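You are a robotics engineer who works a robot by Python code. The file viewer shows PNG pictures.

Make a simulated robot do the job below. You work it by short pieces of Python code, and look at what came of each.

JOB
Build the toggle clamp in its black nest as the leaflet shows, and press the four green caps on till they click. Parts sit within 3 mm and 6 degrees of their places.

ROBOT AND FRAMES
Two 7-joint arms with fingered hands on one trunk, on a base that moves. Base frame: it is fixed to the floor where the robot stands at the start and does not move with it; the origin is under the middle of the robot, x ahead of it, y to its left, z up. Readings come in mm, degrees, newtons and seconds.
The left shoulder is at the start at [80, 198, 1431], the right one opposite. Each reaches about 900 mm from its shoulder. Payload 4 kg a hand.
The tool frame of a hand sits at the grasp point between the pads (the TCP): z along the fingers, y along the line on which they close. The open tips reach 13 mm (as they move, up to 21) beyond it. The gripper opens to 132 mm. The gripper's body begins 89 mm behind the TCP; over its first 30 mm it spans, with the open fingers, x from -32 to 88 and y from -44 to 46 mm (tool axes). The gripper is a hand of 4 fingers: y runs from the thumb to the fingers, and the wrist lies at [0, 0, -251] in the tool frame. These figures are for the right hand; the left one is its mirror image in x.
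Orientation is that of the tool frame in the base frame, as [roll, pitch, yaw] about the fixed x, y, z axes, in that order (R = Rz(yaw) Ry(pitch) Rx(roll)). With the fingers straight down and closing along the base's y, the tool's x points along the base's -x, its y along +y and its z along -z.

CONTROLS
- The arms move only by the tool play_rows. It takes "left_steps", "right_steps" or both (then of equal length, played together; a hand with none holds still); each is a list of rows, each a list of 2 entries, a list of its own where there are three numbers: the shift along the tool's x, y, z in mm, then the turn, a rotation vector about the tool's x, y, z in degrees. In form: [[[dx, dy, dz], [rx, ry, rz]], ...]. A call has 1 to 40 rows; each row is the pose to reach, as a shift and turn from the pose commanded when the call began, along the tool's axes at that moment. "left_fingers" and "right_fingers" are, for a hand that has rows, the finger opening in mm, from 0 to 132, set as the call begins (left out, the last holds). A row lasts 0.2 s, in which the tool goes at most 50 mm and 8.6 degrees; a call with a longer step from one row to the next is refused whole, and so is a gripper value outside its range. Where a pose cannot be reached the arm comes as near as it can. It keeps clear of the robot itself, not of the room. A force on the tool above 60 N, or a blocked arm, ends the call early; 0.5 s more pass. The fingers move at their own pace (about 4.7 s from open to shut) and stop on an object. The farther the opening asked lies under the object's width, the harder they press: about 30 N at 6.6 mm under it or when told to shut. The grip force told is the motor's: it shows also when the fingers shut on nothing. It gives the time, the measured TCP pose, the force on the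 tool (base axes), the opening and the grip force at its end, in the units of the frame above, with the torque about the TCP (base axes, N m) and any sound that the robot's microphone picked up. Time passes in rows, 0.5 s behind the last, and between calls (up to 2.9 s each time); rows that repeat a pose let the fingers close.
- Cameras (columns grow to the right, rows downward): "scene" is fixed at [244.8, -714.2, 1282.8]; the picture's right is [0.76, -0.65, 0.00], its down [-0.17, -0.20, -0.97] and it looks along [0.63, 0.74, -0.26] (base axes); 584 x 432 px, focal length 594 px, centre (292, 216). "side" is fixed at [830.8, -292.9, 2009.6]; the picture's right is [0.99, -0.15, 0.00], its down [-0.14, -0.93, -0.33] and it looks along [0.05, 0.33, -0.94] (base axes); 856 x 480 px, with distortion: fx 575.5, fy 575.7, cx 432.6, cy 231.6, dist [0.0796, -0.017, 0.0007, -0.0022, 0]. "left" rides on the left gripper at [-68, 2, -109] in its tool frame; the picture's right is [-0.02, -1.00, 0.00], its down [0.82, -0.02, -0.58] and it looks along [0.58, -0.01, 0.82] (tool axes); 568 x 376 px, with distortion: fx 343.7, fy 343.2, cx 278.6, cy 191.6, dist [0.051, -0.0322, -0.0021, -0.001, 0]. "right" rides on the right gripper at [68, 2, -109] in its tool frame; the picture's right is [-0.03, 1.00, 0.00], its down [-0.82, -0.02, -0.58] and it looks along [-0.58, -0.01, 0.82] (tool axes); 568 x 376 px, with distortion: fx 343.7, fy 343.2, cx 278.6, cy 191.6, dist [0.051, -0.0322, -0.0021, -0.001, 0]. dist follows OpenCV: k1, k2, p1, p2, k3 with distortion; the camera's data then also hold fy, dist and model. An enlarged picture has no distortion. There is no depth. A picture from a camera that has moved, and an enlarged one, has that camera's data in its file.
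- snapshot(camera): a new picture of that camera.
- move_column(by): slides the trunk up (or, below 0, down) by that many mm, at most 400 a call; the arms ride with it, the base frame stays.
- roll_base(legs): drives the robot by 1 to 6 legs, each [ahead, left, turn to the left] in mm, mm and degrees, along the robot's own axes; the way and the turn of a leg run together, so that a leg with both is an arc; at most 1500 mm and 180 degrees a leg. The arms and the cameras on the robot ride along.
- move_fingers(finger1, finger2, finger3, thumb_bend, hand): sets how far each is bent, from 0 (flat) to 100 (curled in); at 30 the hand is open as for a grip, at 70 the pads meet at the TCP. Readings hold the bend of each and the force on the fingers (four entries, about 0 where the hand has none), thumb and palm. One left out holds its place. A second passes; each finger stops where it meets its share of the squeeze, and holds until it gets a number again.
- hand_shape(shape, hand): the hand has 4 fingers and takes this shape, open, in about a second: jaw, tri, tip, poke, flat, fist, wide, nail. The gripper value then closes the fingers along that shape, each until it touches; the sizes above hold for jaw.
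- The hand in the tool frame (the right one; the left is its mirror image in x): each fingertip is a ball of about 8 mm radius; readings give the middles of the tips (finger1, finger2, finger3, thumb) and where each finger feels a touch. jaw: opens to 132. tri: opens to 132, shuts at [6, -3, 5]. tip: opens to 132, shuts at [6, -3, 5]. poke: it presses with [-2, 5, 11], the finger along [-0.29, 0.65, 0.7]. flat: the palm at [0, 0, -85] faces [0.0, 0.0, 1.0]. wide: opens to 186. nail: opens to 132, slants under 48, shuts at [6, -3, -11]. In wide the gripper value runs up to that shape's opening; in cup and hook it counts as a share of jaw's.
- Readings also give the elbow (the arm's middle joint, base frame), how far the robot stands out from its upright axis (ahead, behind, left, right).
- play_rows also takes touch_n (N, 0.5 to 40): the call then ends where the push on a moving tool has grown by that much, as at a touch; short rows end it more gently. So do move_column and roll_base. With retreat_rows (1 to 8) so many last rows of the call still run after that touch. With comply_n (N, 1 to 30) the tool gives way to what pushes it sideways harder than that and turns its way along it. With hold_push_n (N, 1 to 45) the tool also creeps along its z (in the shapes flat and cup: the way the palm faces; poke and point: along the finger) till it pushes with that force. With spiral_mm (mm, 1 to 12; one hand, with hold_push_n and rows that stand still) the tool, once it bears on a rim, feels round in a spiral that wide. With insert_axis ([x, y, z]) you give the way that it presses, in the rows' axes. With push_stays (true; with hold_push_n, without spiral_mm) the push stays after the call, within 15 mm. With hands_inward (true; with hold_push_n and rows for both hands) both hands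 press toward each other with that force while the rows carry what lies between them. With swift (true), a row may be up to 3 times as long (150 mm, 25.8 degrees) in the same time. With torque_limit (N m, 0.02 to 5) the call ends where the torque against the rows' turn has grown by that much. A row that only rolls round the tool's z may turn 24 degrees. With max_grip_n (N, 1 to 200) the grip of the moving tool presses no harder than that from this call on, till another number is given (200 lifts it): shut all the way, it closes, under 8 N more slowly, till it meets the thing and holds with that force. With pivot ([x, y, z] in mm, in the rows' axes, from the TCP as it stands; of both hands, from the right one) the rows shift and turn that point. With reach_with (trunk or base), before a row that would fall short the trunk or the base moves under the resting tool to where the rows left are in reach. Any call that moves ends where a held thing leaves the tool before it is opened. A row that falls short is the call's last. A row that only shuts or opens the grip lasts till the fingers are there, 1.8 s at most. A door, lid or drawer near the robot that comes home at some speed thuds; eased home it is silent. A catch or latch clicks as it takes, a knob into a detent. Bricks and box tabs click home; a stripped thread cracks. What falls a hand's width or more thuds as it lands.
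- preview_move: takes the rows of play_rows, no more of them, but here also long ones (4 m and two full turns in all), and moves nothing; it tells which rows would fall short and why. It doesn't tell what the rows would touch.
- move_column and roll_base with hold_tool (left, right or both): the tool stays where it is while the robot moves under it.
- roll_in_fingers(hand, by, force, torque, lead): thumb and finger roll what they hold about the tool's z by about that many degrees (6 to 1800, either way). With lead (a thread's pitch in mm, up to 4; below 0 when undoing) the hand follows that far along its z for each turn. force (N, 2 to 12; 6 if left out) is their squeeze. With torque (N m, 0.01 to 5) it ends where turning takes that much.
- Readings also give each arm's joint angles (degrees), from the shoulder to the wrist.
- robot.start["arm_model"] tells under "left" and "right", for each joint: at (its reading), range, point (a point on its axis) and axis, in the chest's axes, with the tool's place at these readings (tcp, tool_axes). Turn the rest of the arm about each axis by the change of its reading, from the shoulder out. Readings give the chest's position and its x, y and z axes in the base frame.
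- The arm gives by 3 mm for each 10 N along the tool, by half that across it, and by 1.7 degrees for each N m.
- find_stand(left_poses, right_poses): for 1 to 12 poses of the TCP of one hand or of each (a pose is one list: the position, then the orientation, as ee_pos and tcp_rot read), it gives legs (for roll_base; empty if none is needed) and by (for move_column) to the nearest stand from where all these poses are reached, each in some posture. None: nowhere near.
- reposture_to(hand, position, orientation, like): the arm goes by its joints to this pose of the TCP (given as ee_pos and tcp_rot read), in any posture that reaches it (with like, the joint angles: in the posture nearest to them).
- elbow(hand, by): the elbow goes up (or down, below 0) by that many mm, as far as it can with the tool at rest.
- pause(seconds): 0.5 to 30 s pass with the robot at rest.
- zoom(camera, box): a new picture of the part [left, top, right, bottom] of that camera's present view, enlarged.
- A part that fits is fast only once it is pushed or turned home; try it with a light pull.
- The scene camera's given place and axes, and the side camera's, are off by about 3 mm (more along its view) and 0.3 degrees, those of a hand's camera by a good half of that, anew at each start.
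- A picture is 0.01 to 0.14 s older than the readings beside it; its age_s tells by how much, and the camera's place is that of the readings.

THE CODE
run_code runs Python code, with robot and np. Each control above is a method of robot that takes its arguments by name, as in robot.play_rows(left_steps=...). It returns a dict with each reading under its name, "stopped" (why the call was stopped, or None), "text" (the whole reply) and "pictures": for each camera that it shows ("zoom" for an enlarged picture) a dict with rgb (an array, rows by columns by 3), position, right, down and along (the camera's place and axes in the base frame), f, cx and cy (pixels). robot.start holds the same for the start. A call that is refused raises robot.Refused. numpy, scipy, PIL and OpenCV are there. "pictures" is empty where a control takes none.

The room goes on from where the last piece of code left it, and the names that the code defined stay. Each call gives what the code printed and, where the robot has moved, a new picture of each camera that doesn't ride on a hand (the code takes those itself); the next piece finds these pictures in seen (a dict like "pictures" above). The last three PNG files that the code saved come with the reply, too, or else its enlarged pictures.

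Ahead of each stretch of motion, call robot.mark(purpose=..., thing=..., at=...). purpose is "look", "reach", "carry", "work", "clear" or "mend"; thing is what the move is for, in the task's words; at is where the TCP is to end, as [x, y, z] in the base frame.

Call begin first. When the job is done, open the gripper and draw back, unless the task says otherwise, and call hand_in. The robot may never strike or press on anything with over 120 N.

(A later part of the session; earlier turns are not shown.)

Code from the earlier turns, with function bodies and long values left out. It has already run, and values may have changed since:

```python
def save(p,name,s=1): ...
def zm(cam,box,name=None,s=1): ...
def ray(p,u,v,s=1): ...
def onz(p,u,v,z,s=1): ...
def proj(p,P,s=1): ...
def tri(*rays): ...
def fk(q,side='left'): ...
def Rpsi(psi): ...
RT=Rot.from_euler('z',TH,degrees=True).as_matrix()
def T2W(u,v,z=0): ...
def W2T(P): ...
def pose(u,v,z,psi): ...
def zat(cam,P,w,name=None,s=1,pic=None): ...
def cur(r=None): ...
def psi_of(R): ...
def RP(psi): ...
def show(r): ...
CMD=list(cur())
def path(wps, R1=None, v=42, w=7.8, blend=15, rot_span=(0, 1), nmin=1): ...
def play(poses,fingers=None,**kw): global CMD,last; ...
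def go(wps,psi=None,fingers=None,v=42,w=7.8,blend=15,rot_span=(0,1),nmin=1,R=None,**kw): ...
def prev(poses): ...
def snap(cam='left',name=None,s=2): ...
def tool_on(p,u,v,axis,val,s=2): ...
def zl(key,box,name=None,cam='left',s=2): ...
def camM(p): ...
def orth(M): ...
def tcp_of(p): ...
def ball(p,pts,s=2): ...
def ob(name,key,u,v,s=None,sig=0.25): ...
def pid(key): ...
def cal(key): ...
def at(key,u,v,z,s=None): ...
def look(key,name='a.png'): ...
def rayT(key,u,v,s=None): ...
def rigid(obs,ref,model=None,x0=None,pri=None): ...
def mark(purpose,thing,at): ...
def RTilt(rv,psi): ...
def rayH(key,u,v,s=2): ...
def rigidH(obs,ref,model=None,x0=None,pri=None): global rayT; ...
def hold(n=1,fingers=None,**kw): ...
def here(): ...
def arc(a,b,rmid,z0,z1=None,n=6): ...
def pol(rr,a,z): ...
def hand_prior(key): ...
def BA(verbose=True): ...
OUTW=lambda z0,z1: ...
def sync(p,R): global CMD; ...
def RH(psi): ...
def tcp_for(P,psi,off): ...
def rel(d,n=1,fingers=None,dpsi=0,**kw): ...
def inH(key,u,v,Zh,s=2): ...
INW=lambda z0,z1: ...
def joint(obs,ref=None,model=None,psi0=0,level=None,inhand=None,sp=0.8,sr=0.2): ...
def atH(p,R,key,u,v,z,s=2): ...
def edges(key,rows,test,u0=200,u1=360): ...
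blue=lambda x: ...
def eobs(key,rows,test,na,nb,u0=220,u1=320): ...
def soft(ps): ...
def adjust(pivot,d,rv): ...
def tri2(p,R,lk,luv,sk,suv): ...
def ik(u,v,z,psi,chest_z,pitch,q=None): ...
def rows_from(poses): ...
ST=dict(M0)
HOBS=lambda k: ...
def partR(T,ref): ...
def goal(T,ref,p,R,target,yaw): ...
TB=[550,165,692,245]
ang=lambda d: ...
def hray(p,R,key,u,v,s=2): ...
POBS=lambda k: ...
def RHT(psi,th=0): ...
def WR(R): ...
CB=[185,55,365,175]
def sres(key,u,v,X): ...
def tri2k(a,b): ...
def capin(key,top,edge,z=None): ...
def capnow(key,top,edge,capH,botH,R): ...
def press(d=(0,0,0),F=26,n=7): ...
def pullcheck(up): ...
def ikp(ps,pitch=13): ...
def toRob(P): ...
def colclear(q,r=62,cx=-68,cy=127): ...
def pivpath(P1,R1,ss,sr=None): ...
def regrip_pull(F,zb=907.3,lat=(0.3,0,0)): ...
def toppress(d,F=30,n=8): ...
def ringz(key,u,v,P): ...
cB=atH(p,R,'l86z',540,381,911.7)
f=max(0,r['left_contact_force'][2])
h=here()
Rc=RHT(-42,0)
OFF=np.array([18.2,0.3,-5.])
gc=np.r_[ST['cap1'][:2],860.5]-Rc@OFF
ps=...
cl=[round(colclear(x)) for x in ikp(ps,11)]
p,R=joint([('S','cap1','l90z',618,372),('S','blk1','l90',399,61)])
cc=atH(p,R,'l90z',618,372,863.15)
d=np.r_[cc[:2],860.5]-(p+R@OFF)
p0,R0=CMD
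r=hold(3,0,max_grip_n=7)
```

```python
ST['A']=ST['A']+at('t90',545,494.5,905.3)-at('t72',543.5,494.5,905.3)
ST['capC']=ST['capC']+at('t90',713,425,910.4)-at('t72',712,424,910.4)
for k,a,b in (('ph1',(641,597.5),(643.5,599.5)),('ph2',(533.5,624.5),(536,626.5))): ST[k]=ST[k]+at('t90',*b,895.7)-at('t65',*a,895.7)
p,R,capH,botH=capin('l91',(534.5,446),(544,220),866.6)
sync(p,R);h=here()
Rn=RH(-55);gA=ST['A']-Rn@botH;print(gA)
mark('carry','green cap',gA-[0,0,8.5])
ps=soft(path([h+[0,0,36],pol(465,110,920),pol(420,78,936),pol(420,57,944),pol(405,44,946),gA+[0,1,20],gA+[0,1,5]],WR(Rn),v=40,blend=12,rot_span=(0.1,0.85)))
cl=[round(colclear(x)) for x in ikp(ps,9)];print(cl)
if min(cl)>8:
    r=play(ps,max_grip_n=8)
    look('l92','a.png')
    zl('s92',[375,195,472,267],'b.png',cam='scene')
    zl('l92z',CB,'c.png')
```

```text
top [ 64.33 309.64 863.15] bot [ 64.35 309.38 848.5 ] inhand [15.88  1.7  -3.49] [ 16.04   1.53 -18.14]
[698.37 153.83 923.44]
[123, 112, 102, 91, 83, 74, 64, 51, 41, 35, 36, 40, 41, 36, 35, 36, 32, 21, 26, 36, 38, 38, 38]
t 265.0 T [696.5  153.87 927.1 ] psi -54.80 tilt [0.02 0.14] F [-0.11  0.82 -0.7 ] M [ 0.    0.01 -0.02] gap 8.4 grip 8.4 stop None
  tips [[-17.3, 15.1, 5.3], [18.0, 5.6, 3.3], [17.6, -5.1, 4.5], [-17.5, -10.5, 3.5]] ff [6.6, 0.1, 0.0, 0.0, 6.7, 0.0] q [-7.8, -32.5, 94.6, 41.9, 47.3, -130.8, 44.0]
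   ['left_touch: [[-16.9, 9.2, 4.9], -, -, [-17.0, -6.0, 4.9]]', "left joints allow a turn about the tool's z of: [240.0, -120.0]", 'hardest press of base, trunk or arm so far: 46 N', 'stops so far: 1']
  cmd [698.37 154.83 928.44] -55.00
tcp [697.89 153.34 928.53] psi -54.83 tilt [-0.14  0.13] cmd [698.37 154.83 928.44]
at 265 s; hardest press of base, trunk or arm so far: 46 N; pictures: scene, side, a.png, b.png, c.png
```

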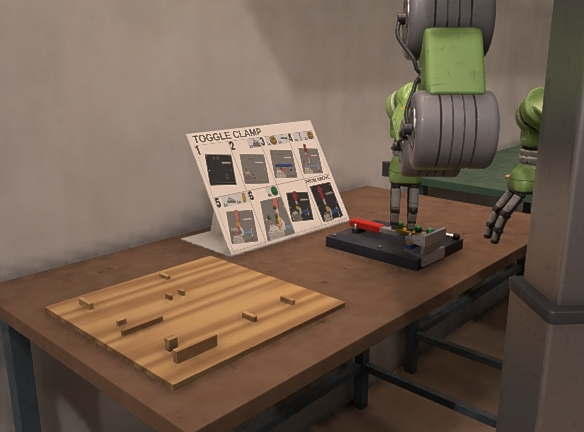

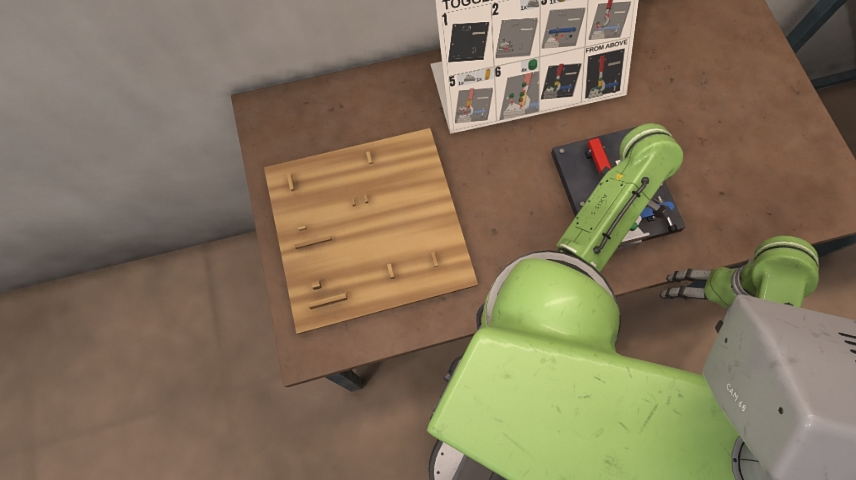

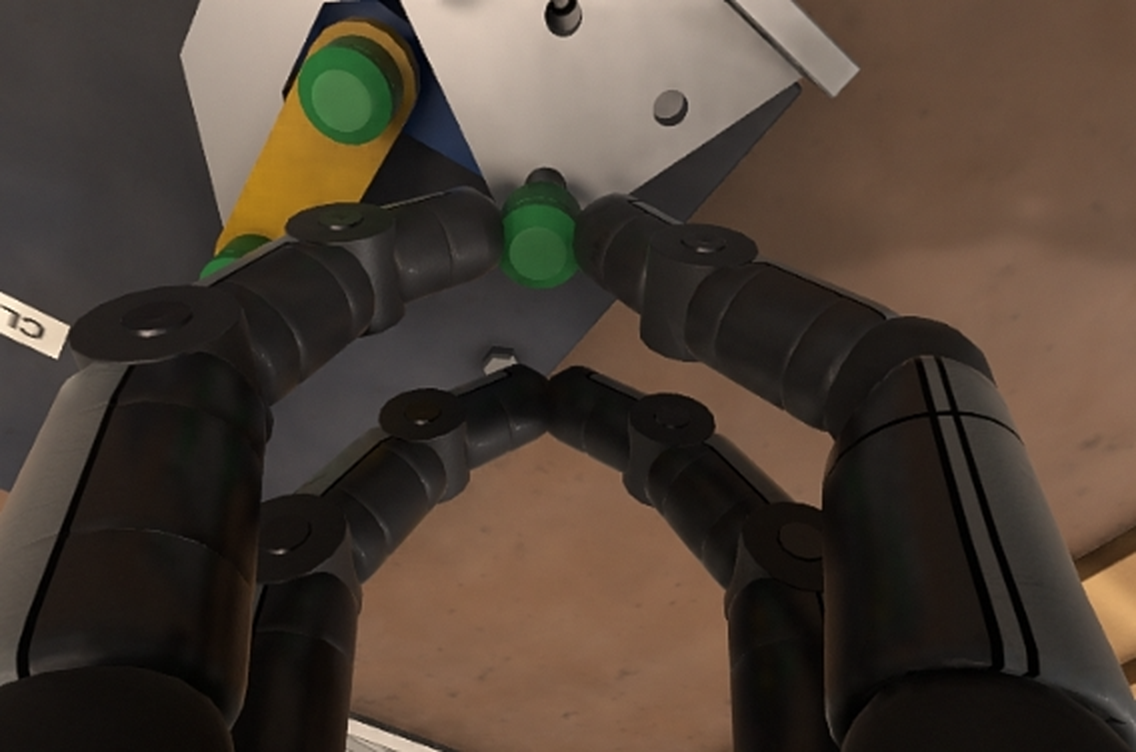

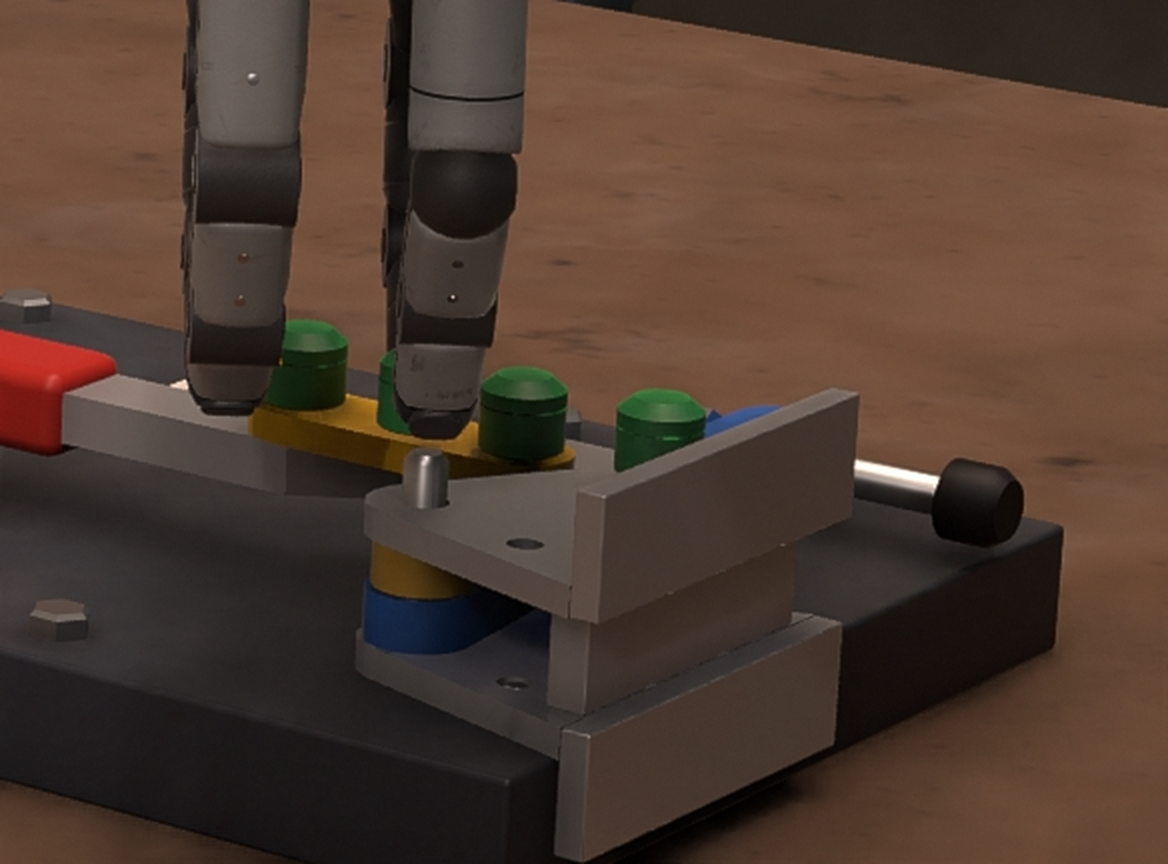

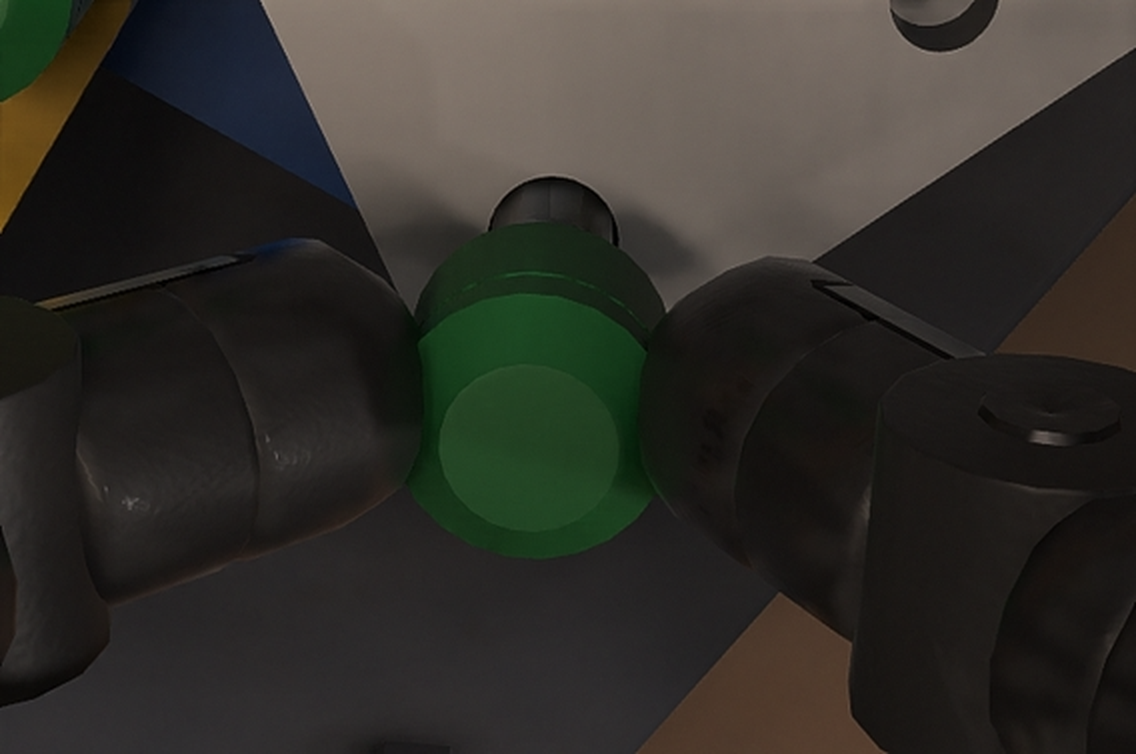

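```python
xh=RH(-55)@np.array([1.,0,0])
p,R=joint([('S','capC','l92',337,100),('S','ph1','l92',563,17),('S','ph2','l92',670,107),('V','A','l92z',553,235),('S',tuple(np.r_[ST['A'][:2]+4*xh[:2],895.7]),'l92z',553,179)])
tH,bH=capnow('l92',(529,447),(542,222),capH,botH,R)
print('bot',p+R@bH-ST['A'],'top',p+R@tH-ST['A'])
print(sres('s92',377,415,p+R@bH),sres('s92',427,453,ST['A']))
```

```text
hand [698.06 154.54 928.93] d [ 0.87  0.94  1.11  0.08 -0.02 -0.24] cmd [698.37 154.83 928.44] res/sig [2.0, 2.8, 2.0, 1.4, 2.3]
bot [-0.3   0.91  5.43] top [-0.06  1.16 20.08]
(-7.673515683680286, array([ 0.52, -0.85,  0.  ])) (0.6311934707408546, array([ 0.52, -0.86,  0.  ]))
at 265 s; hardest press of base, trunk or arm so far: 46 N; pictures: none, as the robot has not moved
```

```python
p0,R0=CMD
ds=[(0.25,-1.2,z) for z in (-2.2,-4.5,-6.8,-9.1,-11.4,-13.3)]
r=play([(p0+RT@np.array(d),R0) for d in ds],touch_n=2.5)
look('l93','a.png')
zl('s93',[375,195,472,267],'b.png',cam='scene')
zl('l93z',CB,'c.png')
```

```text
t 266.5 T [698.4  152.84 915.7 ] psi -54.90 tilt [0.02 0.14] F [-0.89 -0.7   2.4 ] M [-0.05 -0.02 -0.02] gap 8.5 grip 7.6 stop None
  tips [[-17.3, 15.1, 5.3], [18.0, 5.6, 3.3], [17.6, -5.1, 4.5], [-17.5, -10.5, 3.5]] ff [6.6, 0.0, 0.1, 0.0, 7.3, 0.0] q [-8.0, -32.3, 92.5, 42.5, 45.8, -128.5, 42.6]
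   ['left_touch: [[-17.0, 9.9, 4.6], -, -, [-16.9, -6.6, 4.9]]', "left joints allow a turn about the tool's z of: [240.0, -130.0]", 'hardest press of base, trunk or arm so far: 46 N', 'stops so far: 1']
  cmd [698.62 153.63 915.14] -55.00
tcp [698.65 153.72 915.57] psi -54.77 tilt [-0.06  0.13] cmd [698.62 153.63 915.14]
at 267 s; hardest press of base, trunk or arm so far: 46 N; pictures: scene, side, a.png, b.png, c.png
```

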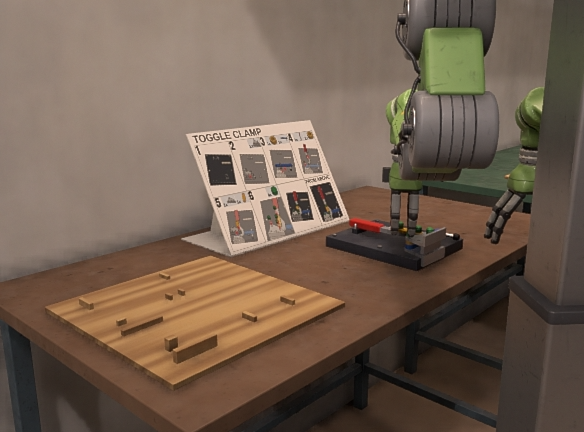

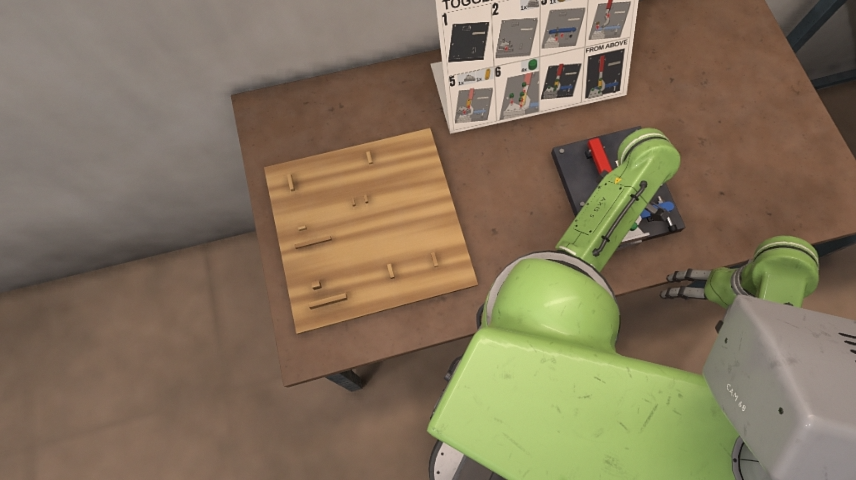

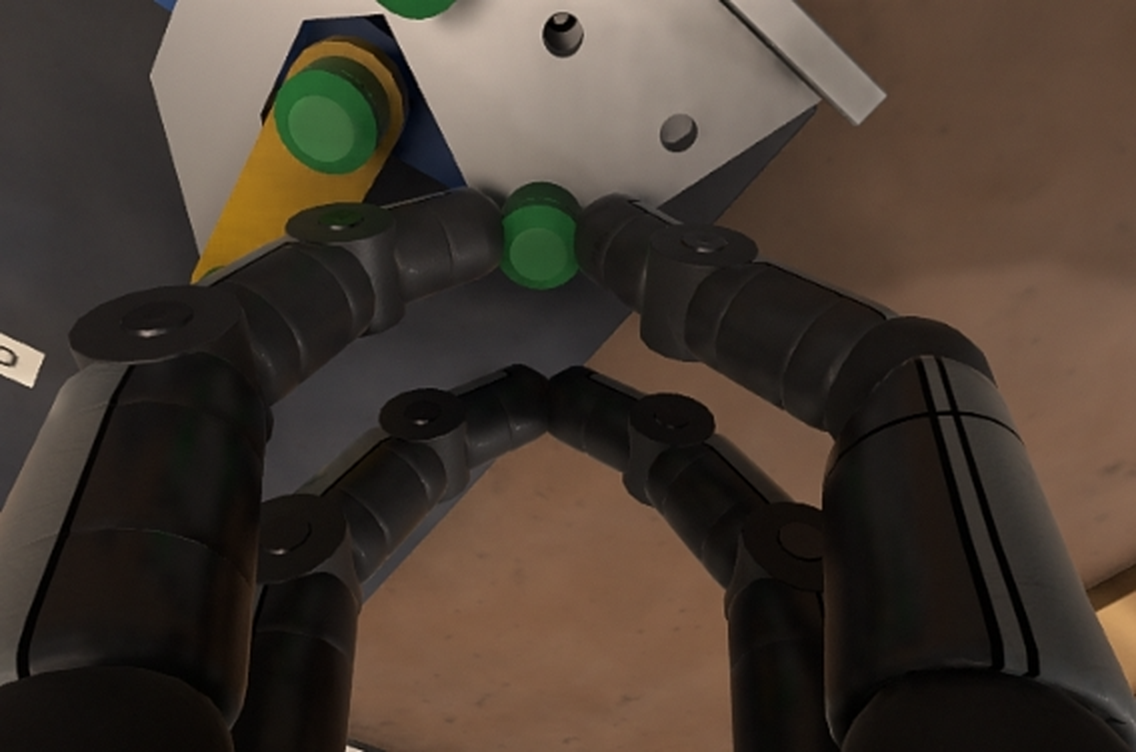

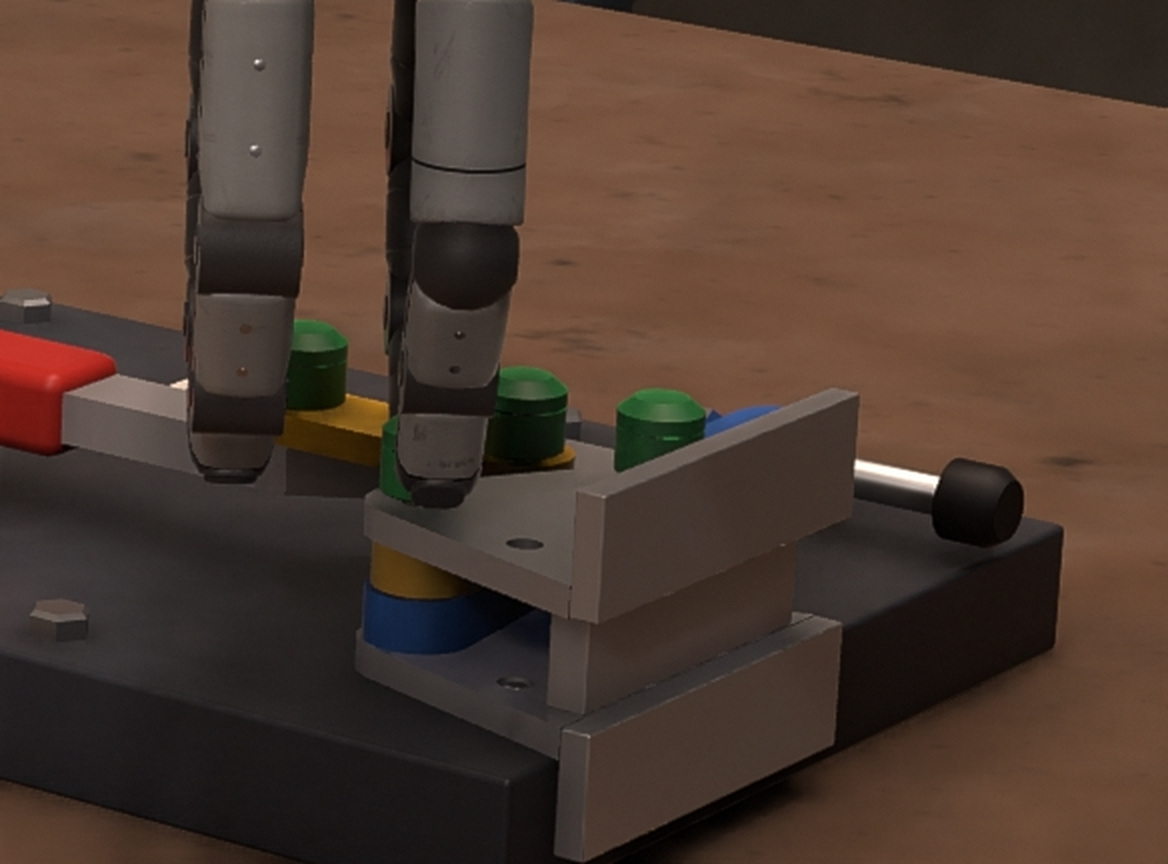

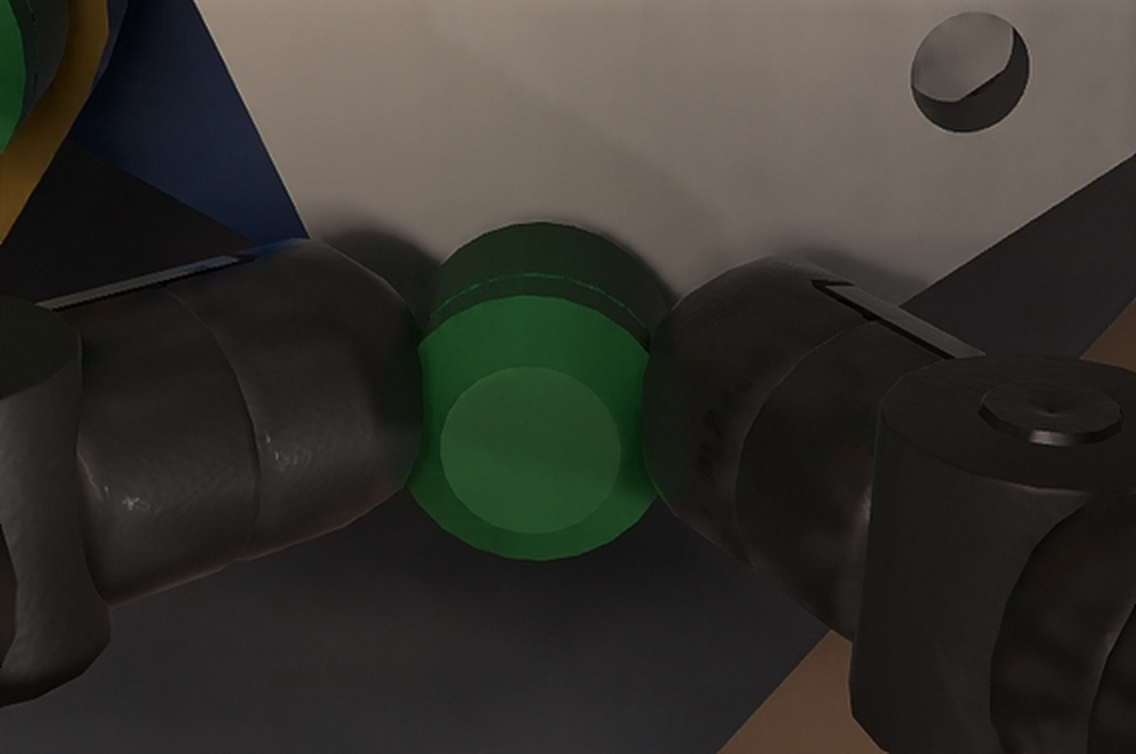

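```python
l=RH(-55)@np.array([-2.2,1.6,0])
mark('work','green cap',here()+l+[0,0,9])
p0,R0=CMD
r=play([(p0+RT@(l*a+np.array([0,0,z])),R0) for a,z in ((0,0.8),(0,1),(0.3,4),(0.8,9.5),(1,13))],21,max_grip_n=200)
r=hold(2,0)
look('l94','a.png')
zl('s94',[375,195,472,267],'b.png',cam='scene')
zl('l94z',CB,'c.png')
```

```text
t 268.7 T [698.6  156.34 927.4 ] psi -54.80 tilt [0.02 0.14] F [-0.15 -0.39 -0.6 ] M [ 0.    0.   -0.04] gap 19.9 grip 0.0 stop None
  tips [[-18.1, 17.8, 4.5], [18.1, 17.9, 4.8], [18.2, -18.7, 4.3], [-17.9, -17.6, 5.4]] ff [0.0, 0.0, 0.0, 0.1, 0.0, 0.0] q [-7.7, -31.8, 94.3, 41.3, 47.0, -130.4, 43.6]
   ["left joints allow a turn about the tool's z of: [240.0, -130.0]", 'hardest press of base, trunk or arm so far: 46 N', 'stops so far: 1']
  cmd [698.67 156.35 928.14] -55.00
t 270.2 T [698.81 156.42 929.3 ] psi -54.90 tilt [0.08 0.06] F [ 0.15 -0.42  1.2 ] M [ 0.01 -0.04 -0.01] gap 0.0 grip 5.7 stop None
  tips [[-17.7, 7.0, 4.9], [18.6, 5.2, 5.0], [18.0, -7.5, 5.1], [-18.7, -4.5, 5.8]] ff [0.0, 0.0, 0.0, 0.0, 0.0, 0.0] q [-7.7, -31.9, 94.4, 41.3, 47.2, -130.5, 43.6]
   ['left_mean force: [-0.02, -0.15, 0.95]', 'right_mean force: [0.31, 0.13, 0.05]', "left joints allow a turn about the tool's z of: [240.0, -130.0]", 'hardest press of base, trunk or arm so far: 46 N', 'stops so far: 1']
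  cmd [698.67 156.35 928.14] -55.00
tcp [697.92 156.3  928.51] psi -54.79 tilt [-0.07  0.17] cmd [698.67 156.35 928.14]
at 270 s; hardest press of base, trunk or arm so far: 46 N; pictures: scene, side, a.png, b.png, c.png
```

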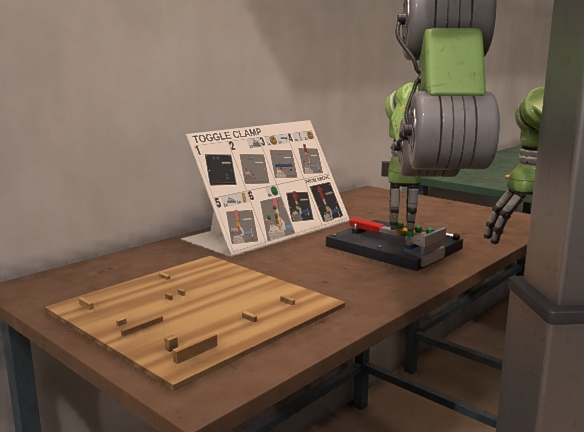

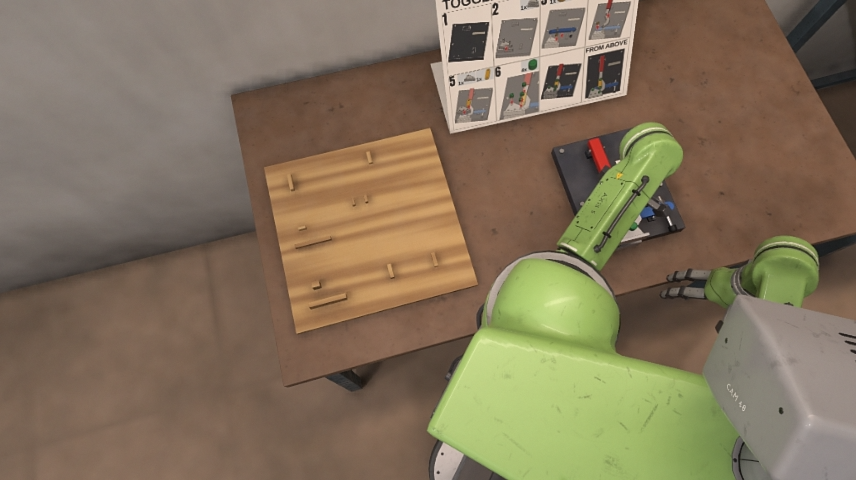

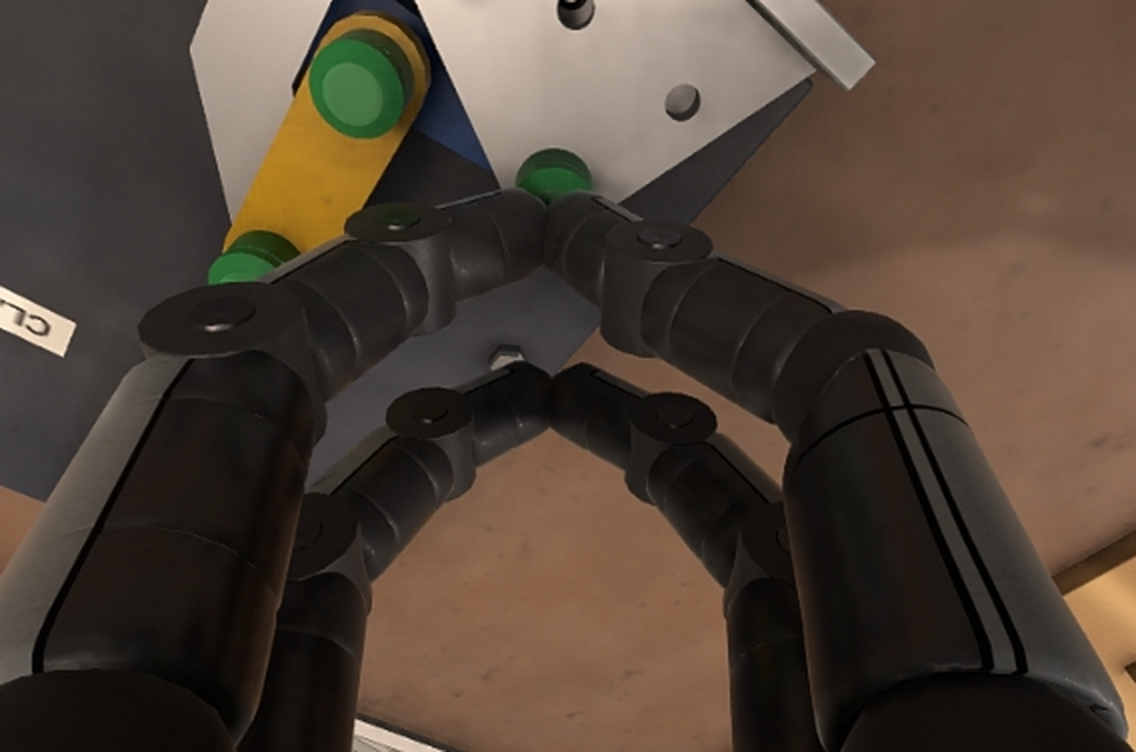

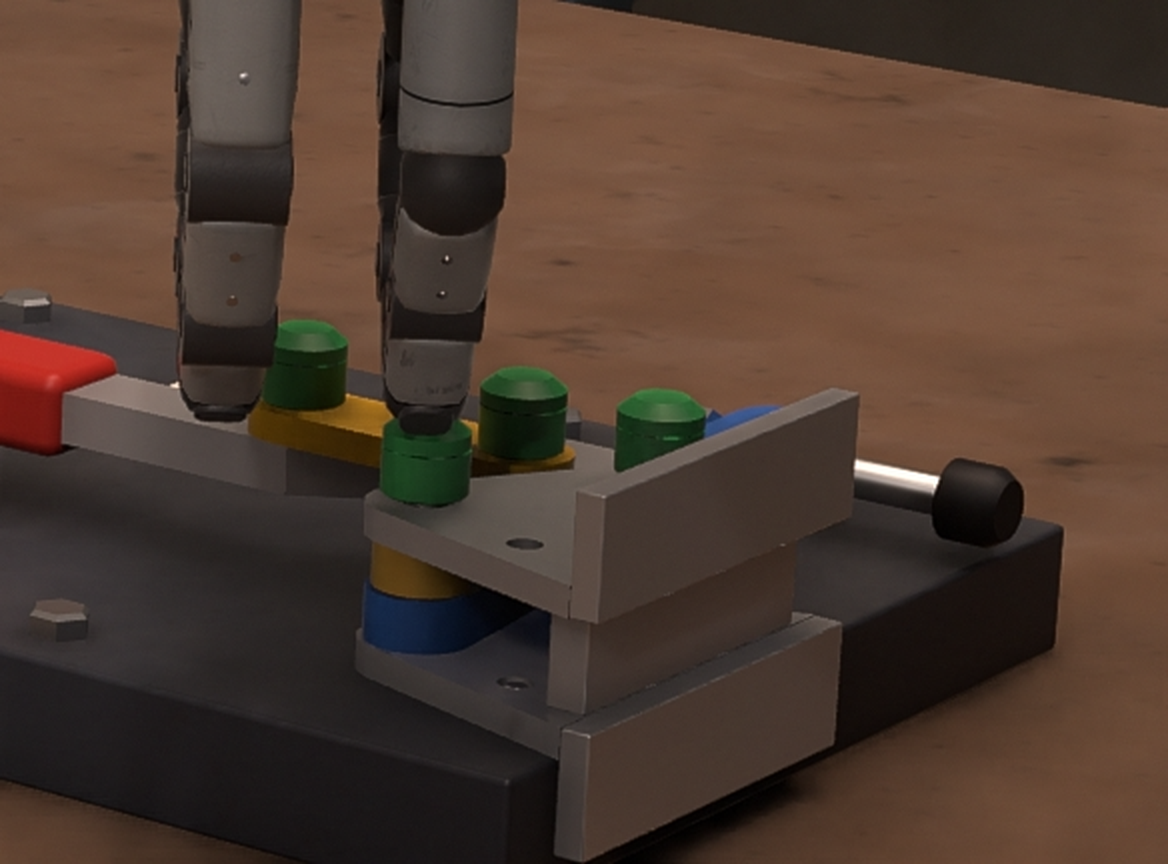

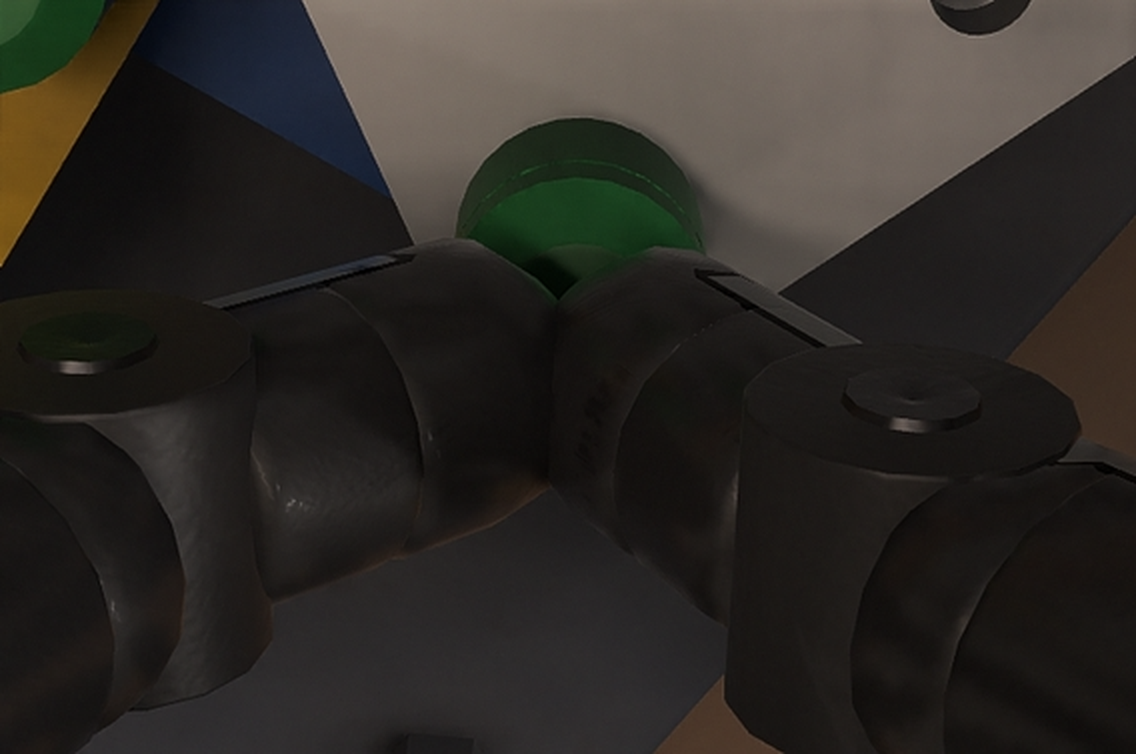

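```python
p,R=hand_prior('l94')
cA=atH(p,R,'l94z',580,244,911.7)-4.8*xh;tip=p+R@inH('l94z',553,395,-5)
d=cA-tip;print(cA,tip,d)
assert np.linalg.norm(d[:2])<3
r=toppress(d)
look('l95','a.png')
zl('s95',[375,195,472,267],'b.png',cam='scene')
```

```text
[708.08 141.53 911.7 ] [709.48 141.84 923.88] [ -1.4   -0.31 -12.18]
t 271.9 T [697.64 155.85 925.6 ] psi -55.00 tilt [1.08 0.02] F [-3.39 -2.33 29.1 ] M [-0.54 -0.25 -0.05] gap 0.0 grip 4.9 stop None
  tips [[-18.7, 8.2, 4.6], [18.6, 5.2, 5.0], [18.0, -7.5, 5.1], [-18.7, -4.5, 5.8]] ff [15.4, 0.0, 0.0, 0.0, 23.4, 0.1] q [-6.9, -32.0, 93.6, 42.0, 47.2, -129.0, 42.0]
   ['left_mean force: [-1.52, -2.12, 26.57]', 'left_touch: [[-19.1, 5.0, 12.1], -, -, [-18.5, -4.9, 11.5]]', 'right_mean force: [0.16, 0.01, 0.09]', "left joints allow a turn about the tool's z of: [240.0, -130.0]", 'heard: snap', 'hardest press of base, trunk or arm so far: 46 N', 'stops so far: 1']
  cmd [697.64 155.85 925.6 ] -55.00
tcp [697.7  155.8  925.08] psi -54.84 tilt [ 1.12 -0.05] cmd [697.64 155.85 925.6 ]
at 272 s; hardest press of base, trunk or arm so far: 46 N; pictures: scene, side, a.png, b.png
```

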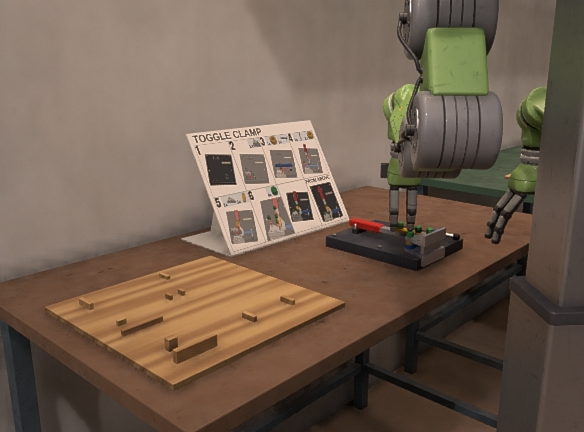

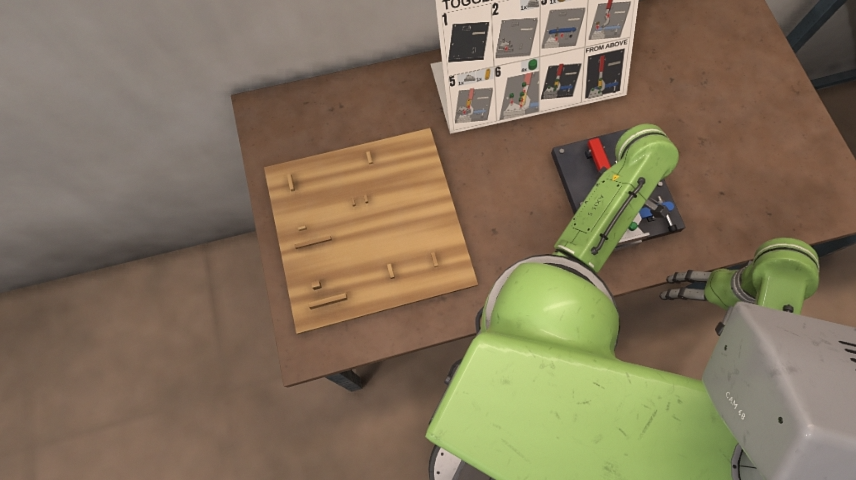

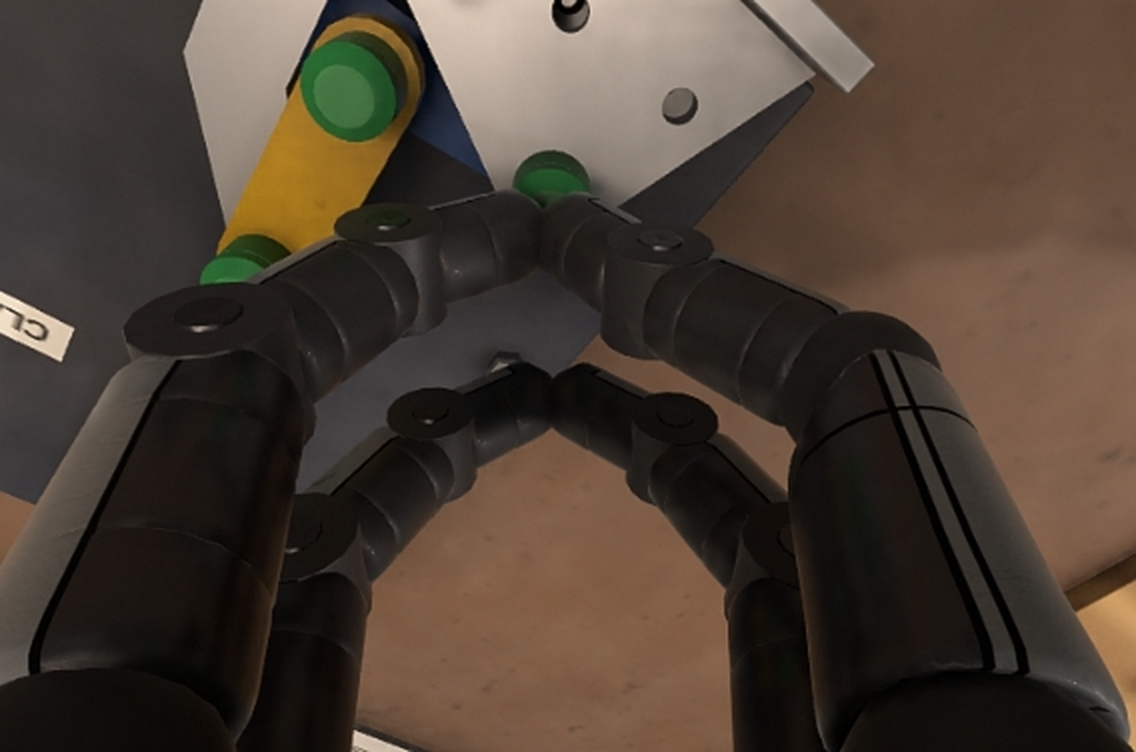

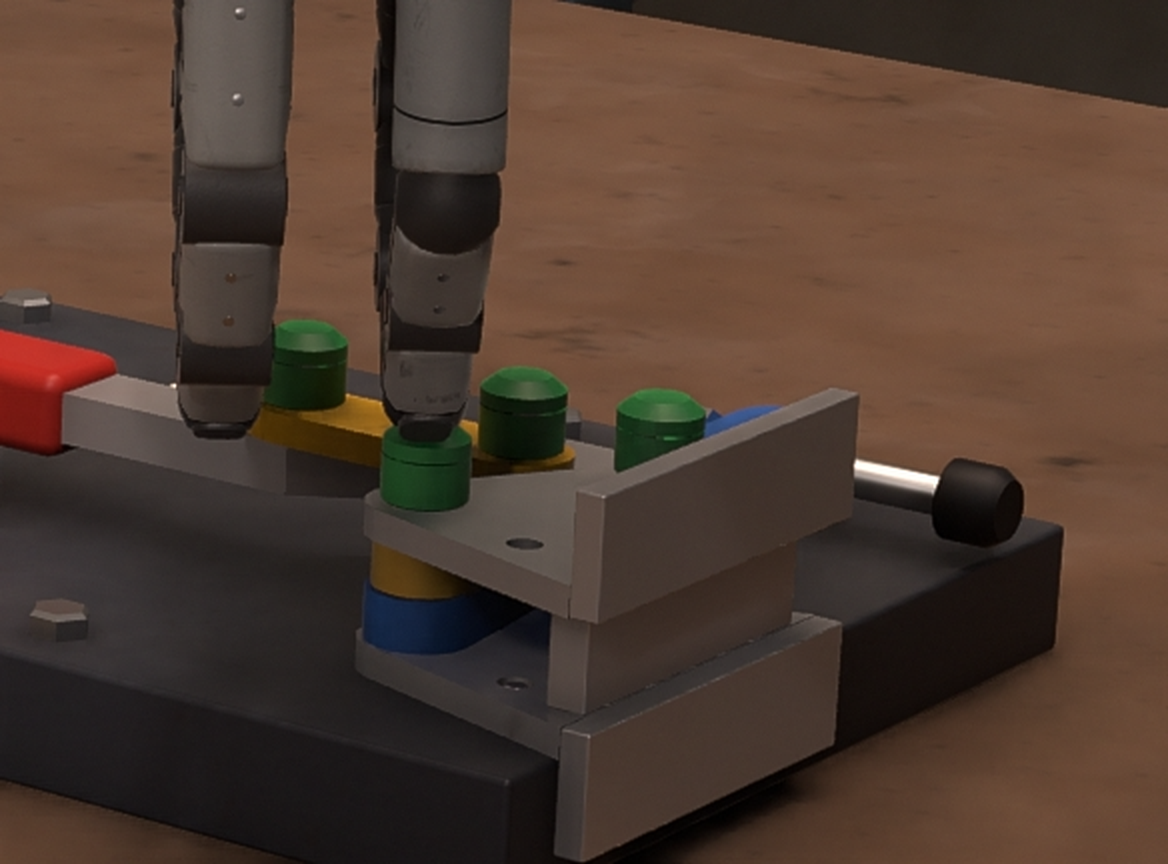

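```python
LASTK='l95'
r=regrip_pull(29.1,zb=909.0,lat=(0.5,0.3,0))
look('l96','a.png')
zl('s96',[375,195,472,267],'b.png',cam='scene')
```

```text
t 273.4 T [696.79 156.35 914.3 ] psi -54.70 tilt [-0.06  0.08] F [-0.28  0.23  0.4 ] M [ 0.01 -0.03  0.01] gap 24.5 grip 0.1 stop None
  tips [[-17.6, 20.5, 4.7], [18.4, 20.3, 4.6], [17.9, -20.5, 4.7], [-17.4, -20.7, 5.3]] ff [0.1, 0.1, 0.0, 0.0, 0.0, 0.0] q [-7.6, -32.0, 92.6, 41.8, 45.6, -128.2, 42.0]
   ["left joints allow a turn about the tool's z of: [240.0, -130.0]", 'hardest press of base, trunk or arm so far: 46 N', 'stops so far: 1']
  cmd [698.14 156.15 930.06] -55.00
t 275.3 T [697.12 156.61 914.3 ] psi -54.70 tilt [0.02 0.14] F [1.09 0.68 0.3 ] M [-0.02 -0.01  0.02] gap 8.3 grip 6.2 stop None
  tips [[-18.4, 14.3, 5.3], [18.1, 5.0, 4.8], [18.1, -6.7, 5.1], [-18.0, -14.3, 4.9]] ff [5.4, 0.1, 0.0, 0.1, 4.4, 0.0] q [-7.6, -32.0, 92.6, 41.9, 45.5, -128.1, 42.0]
   ['left_mean force: [0.16, 0.51, 0.12]', 'left_touch: [[-19.2, 8.4, 4.4], -, -, [-19.1, -8.5, 5.5]]', 'right_mean force: [0.13, 0.07, -0.05]', "left joints allow a turn about the tool's z of: [240.0, -130.0]", 'hardest press of base, trunk or arm so far: 46 N', 'stops so far: 1']
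  cmd [698.14 156.15 930.06] -55.00
t 276.2 T [697.12 157.52 915.8 ] psi -54.70 tilt [-0.12  0.16] F [ 0.37  0.56 -3.2 ] M [0.06 0.02 0.02] gap 8.2 grip 5.7 stop None
  tips [[-18.4, 12.7, 4.7], [18.1, 5.0, 4.8], [17.9, -6.5, 4.2], [-18.0, -14.3, 4.9]] ff [4.9, 0.1, 0.1, 0.0, 4.1, 0.1] q [-7.6, -32.0, 92.9, 41.7, 45.7, -128.4, 42.2]
   ['left_touch: [[-19.2, 6.7, 4.8], -, -, [-19.7, -8.4, 5.2]]', "left joints allow a turn about the tool's z of: [240.0, -130.0]", 'hardest press of base, trunk or arm so far: 46 N', 'stops so far: 1']
  cmd [698.14 156.15 933.74] -55.00
tcp [698.49 156.13 916.05] psi -54.71 tilt [-0.14  0.26] cmd [698.14 156.15 933.74]
at 276 s; hardest press of base, trunk or arm so far: 46 N; pictures: scene, side, a.png, b.png
```

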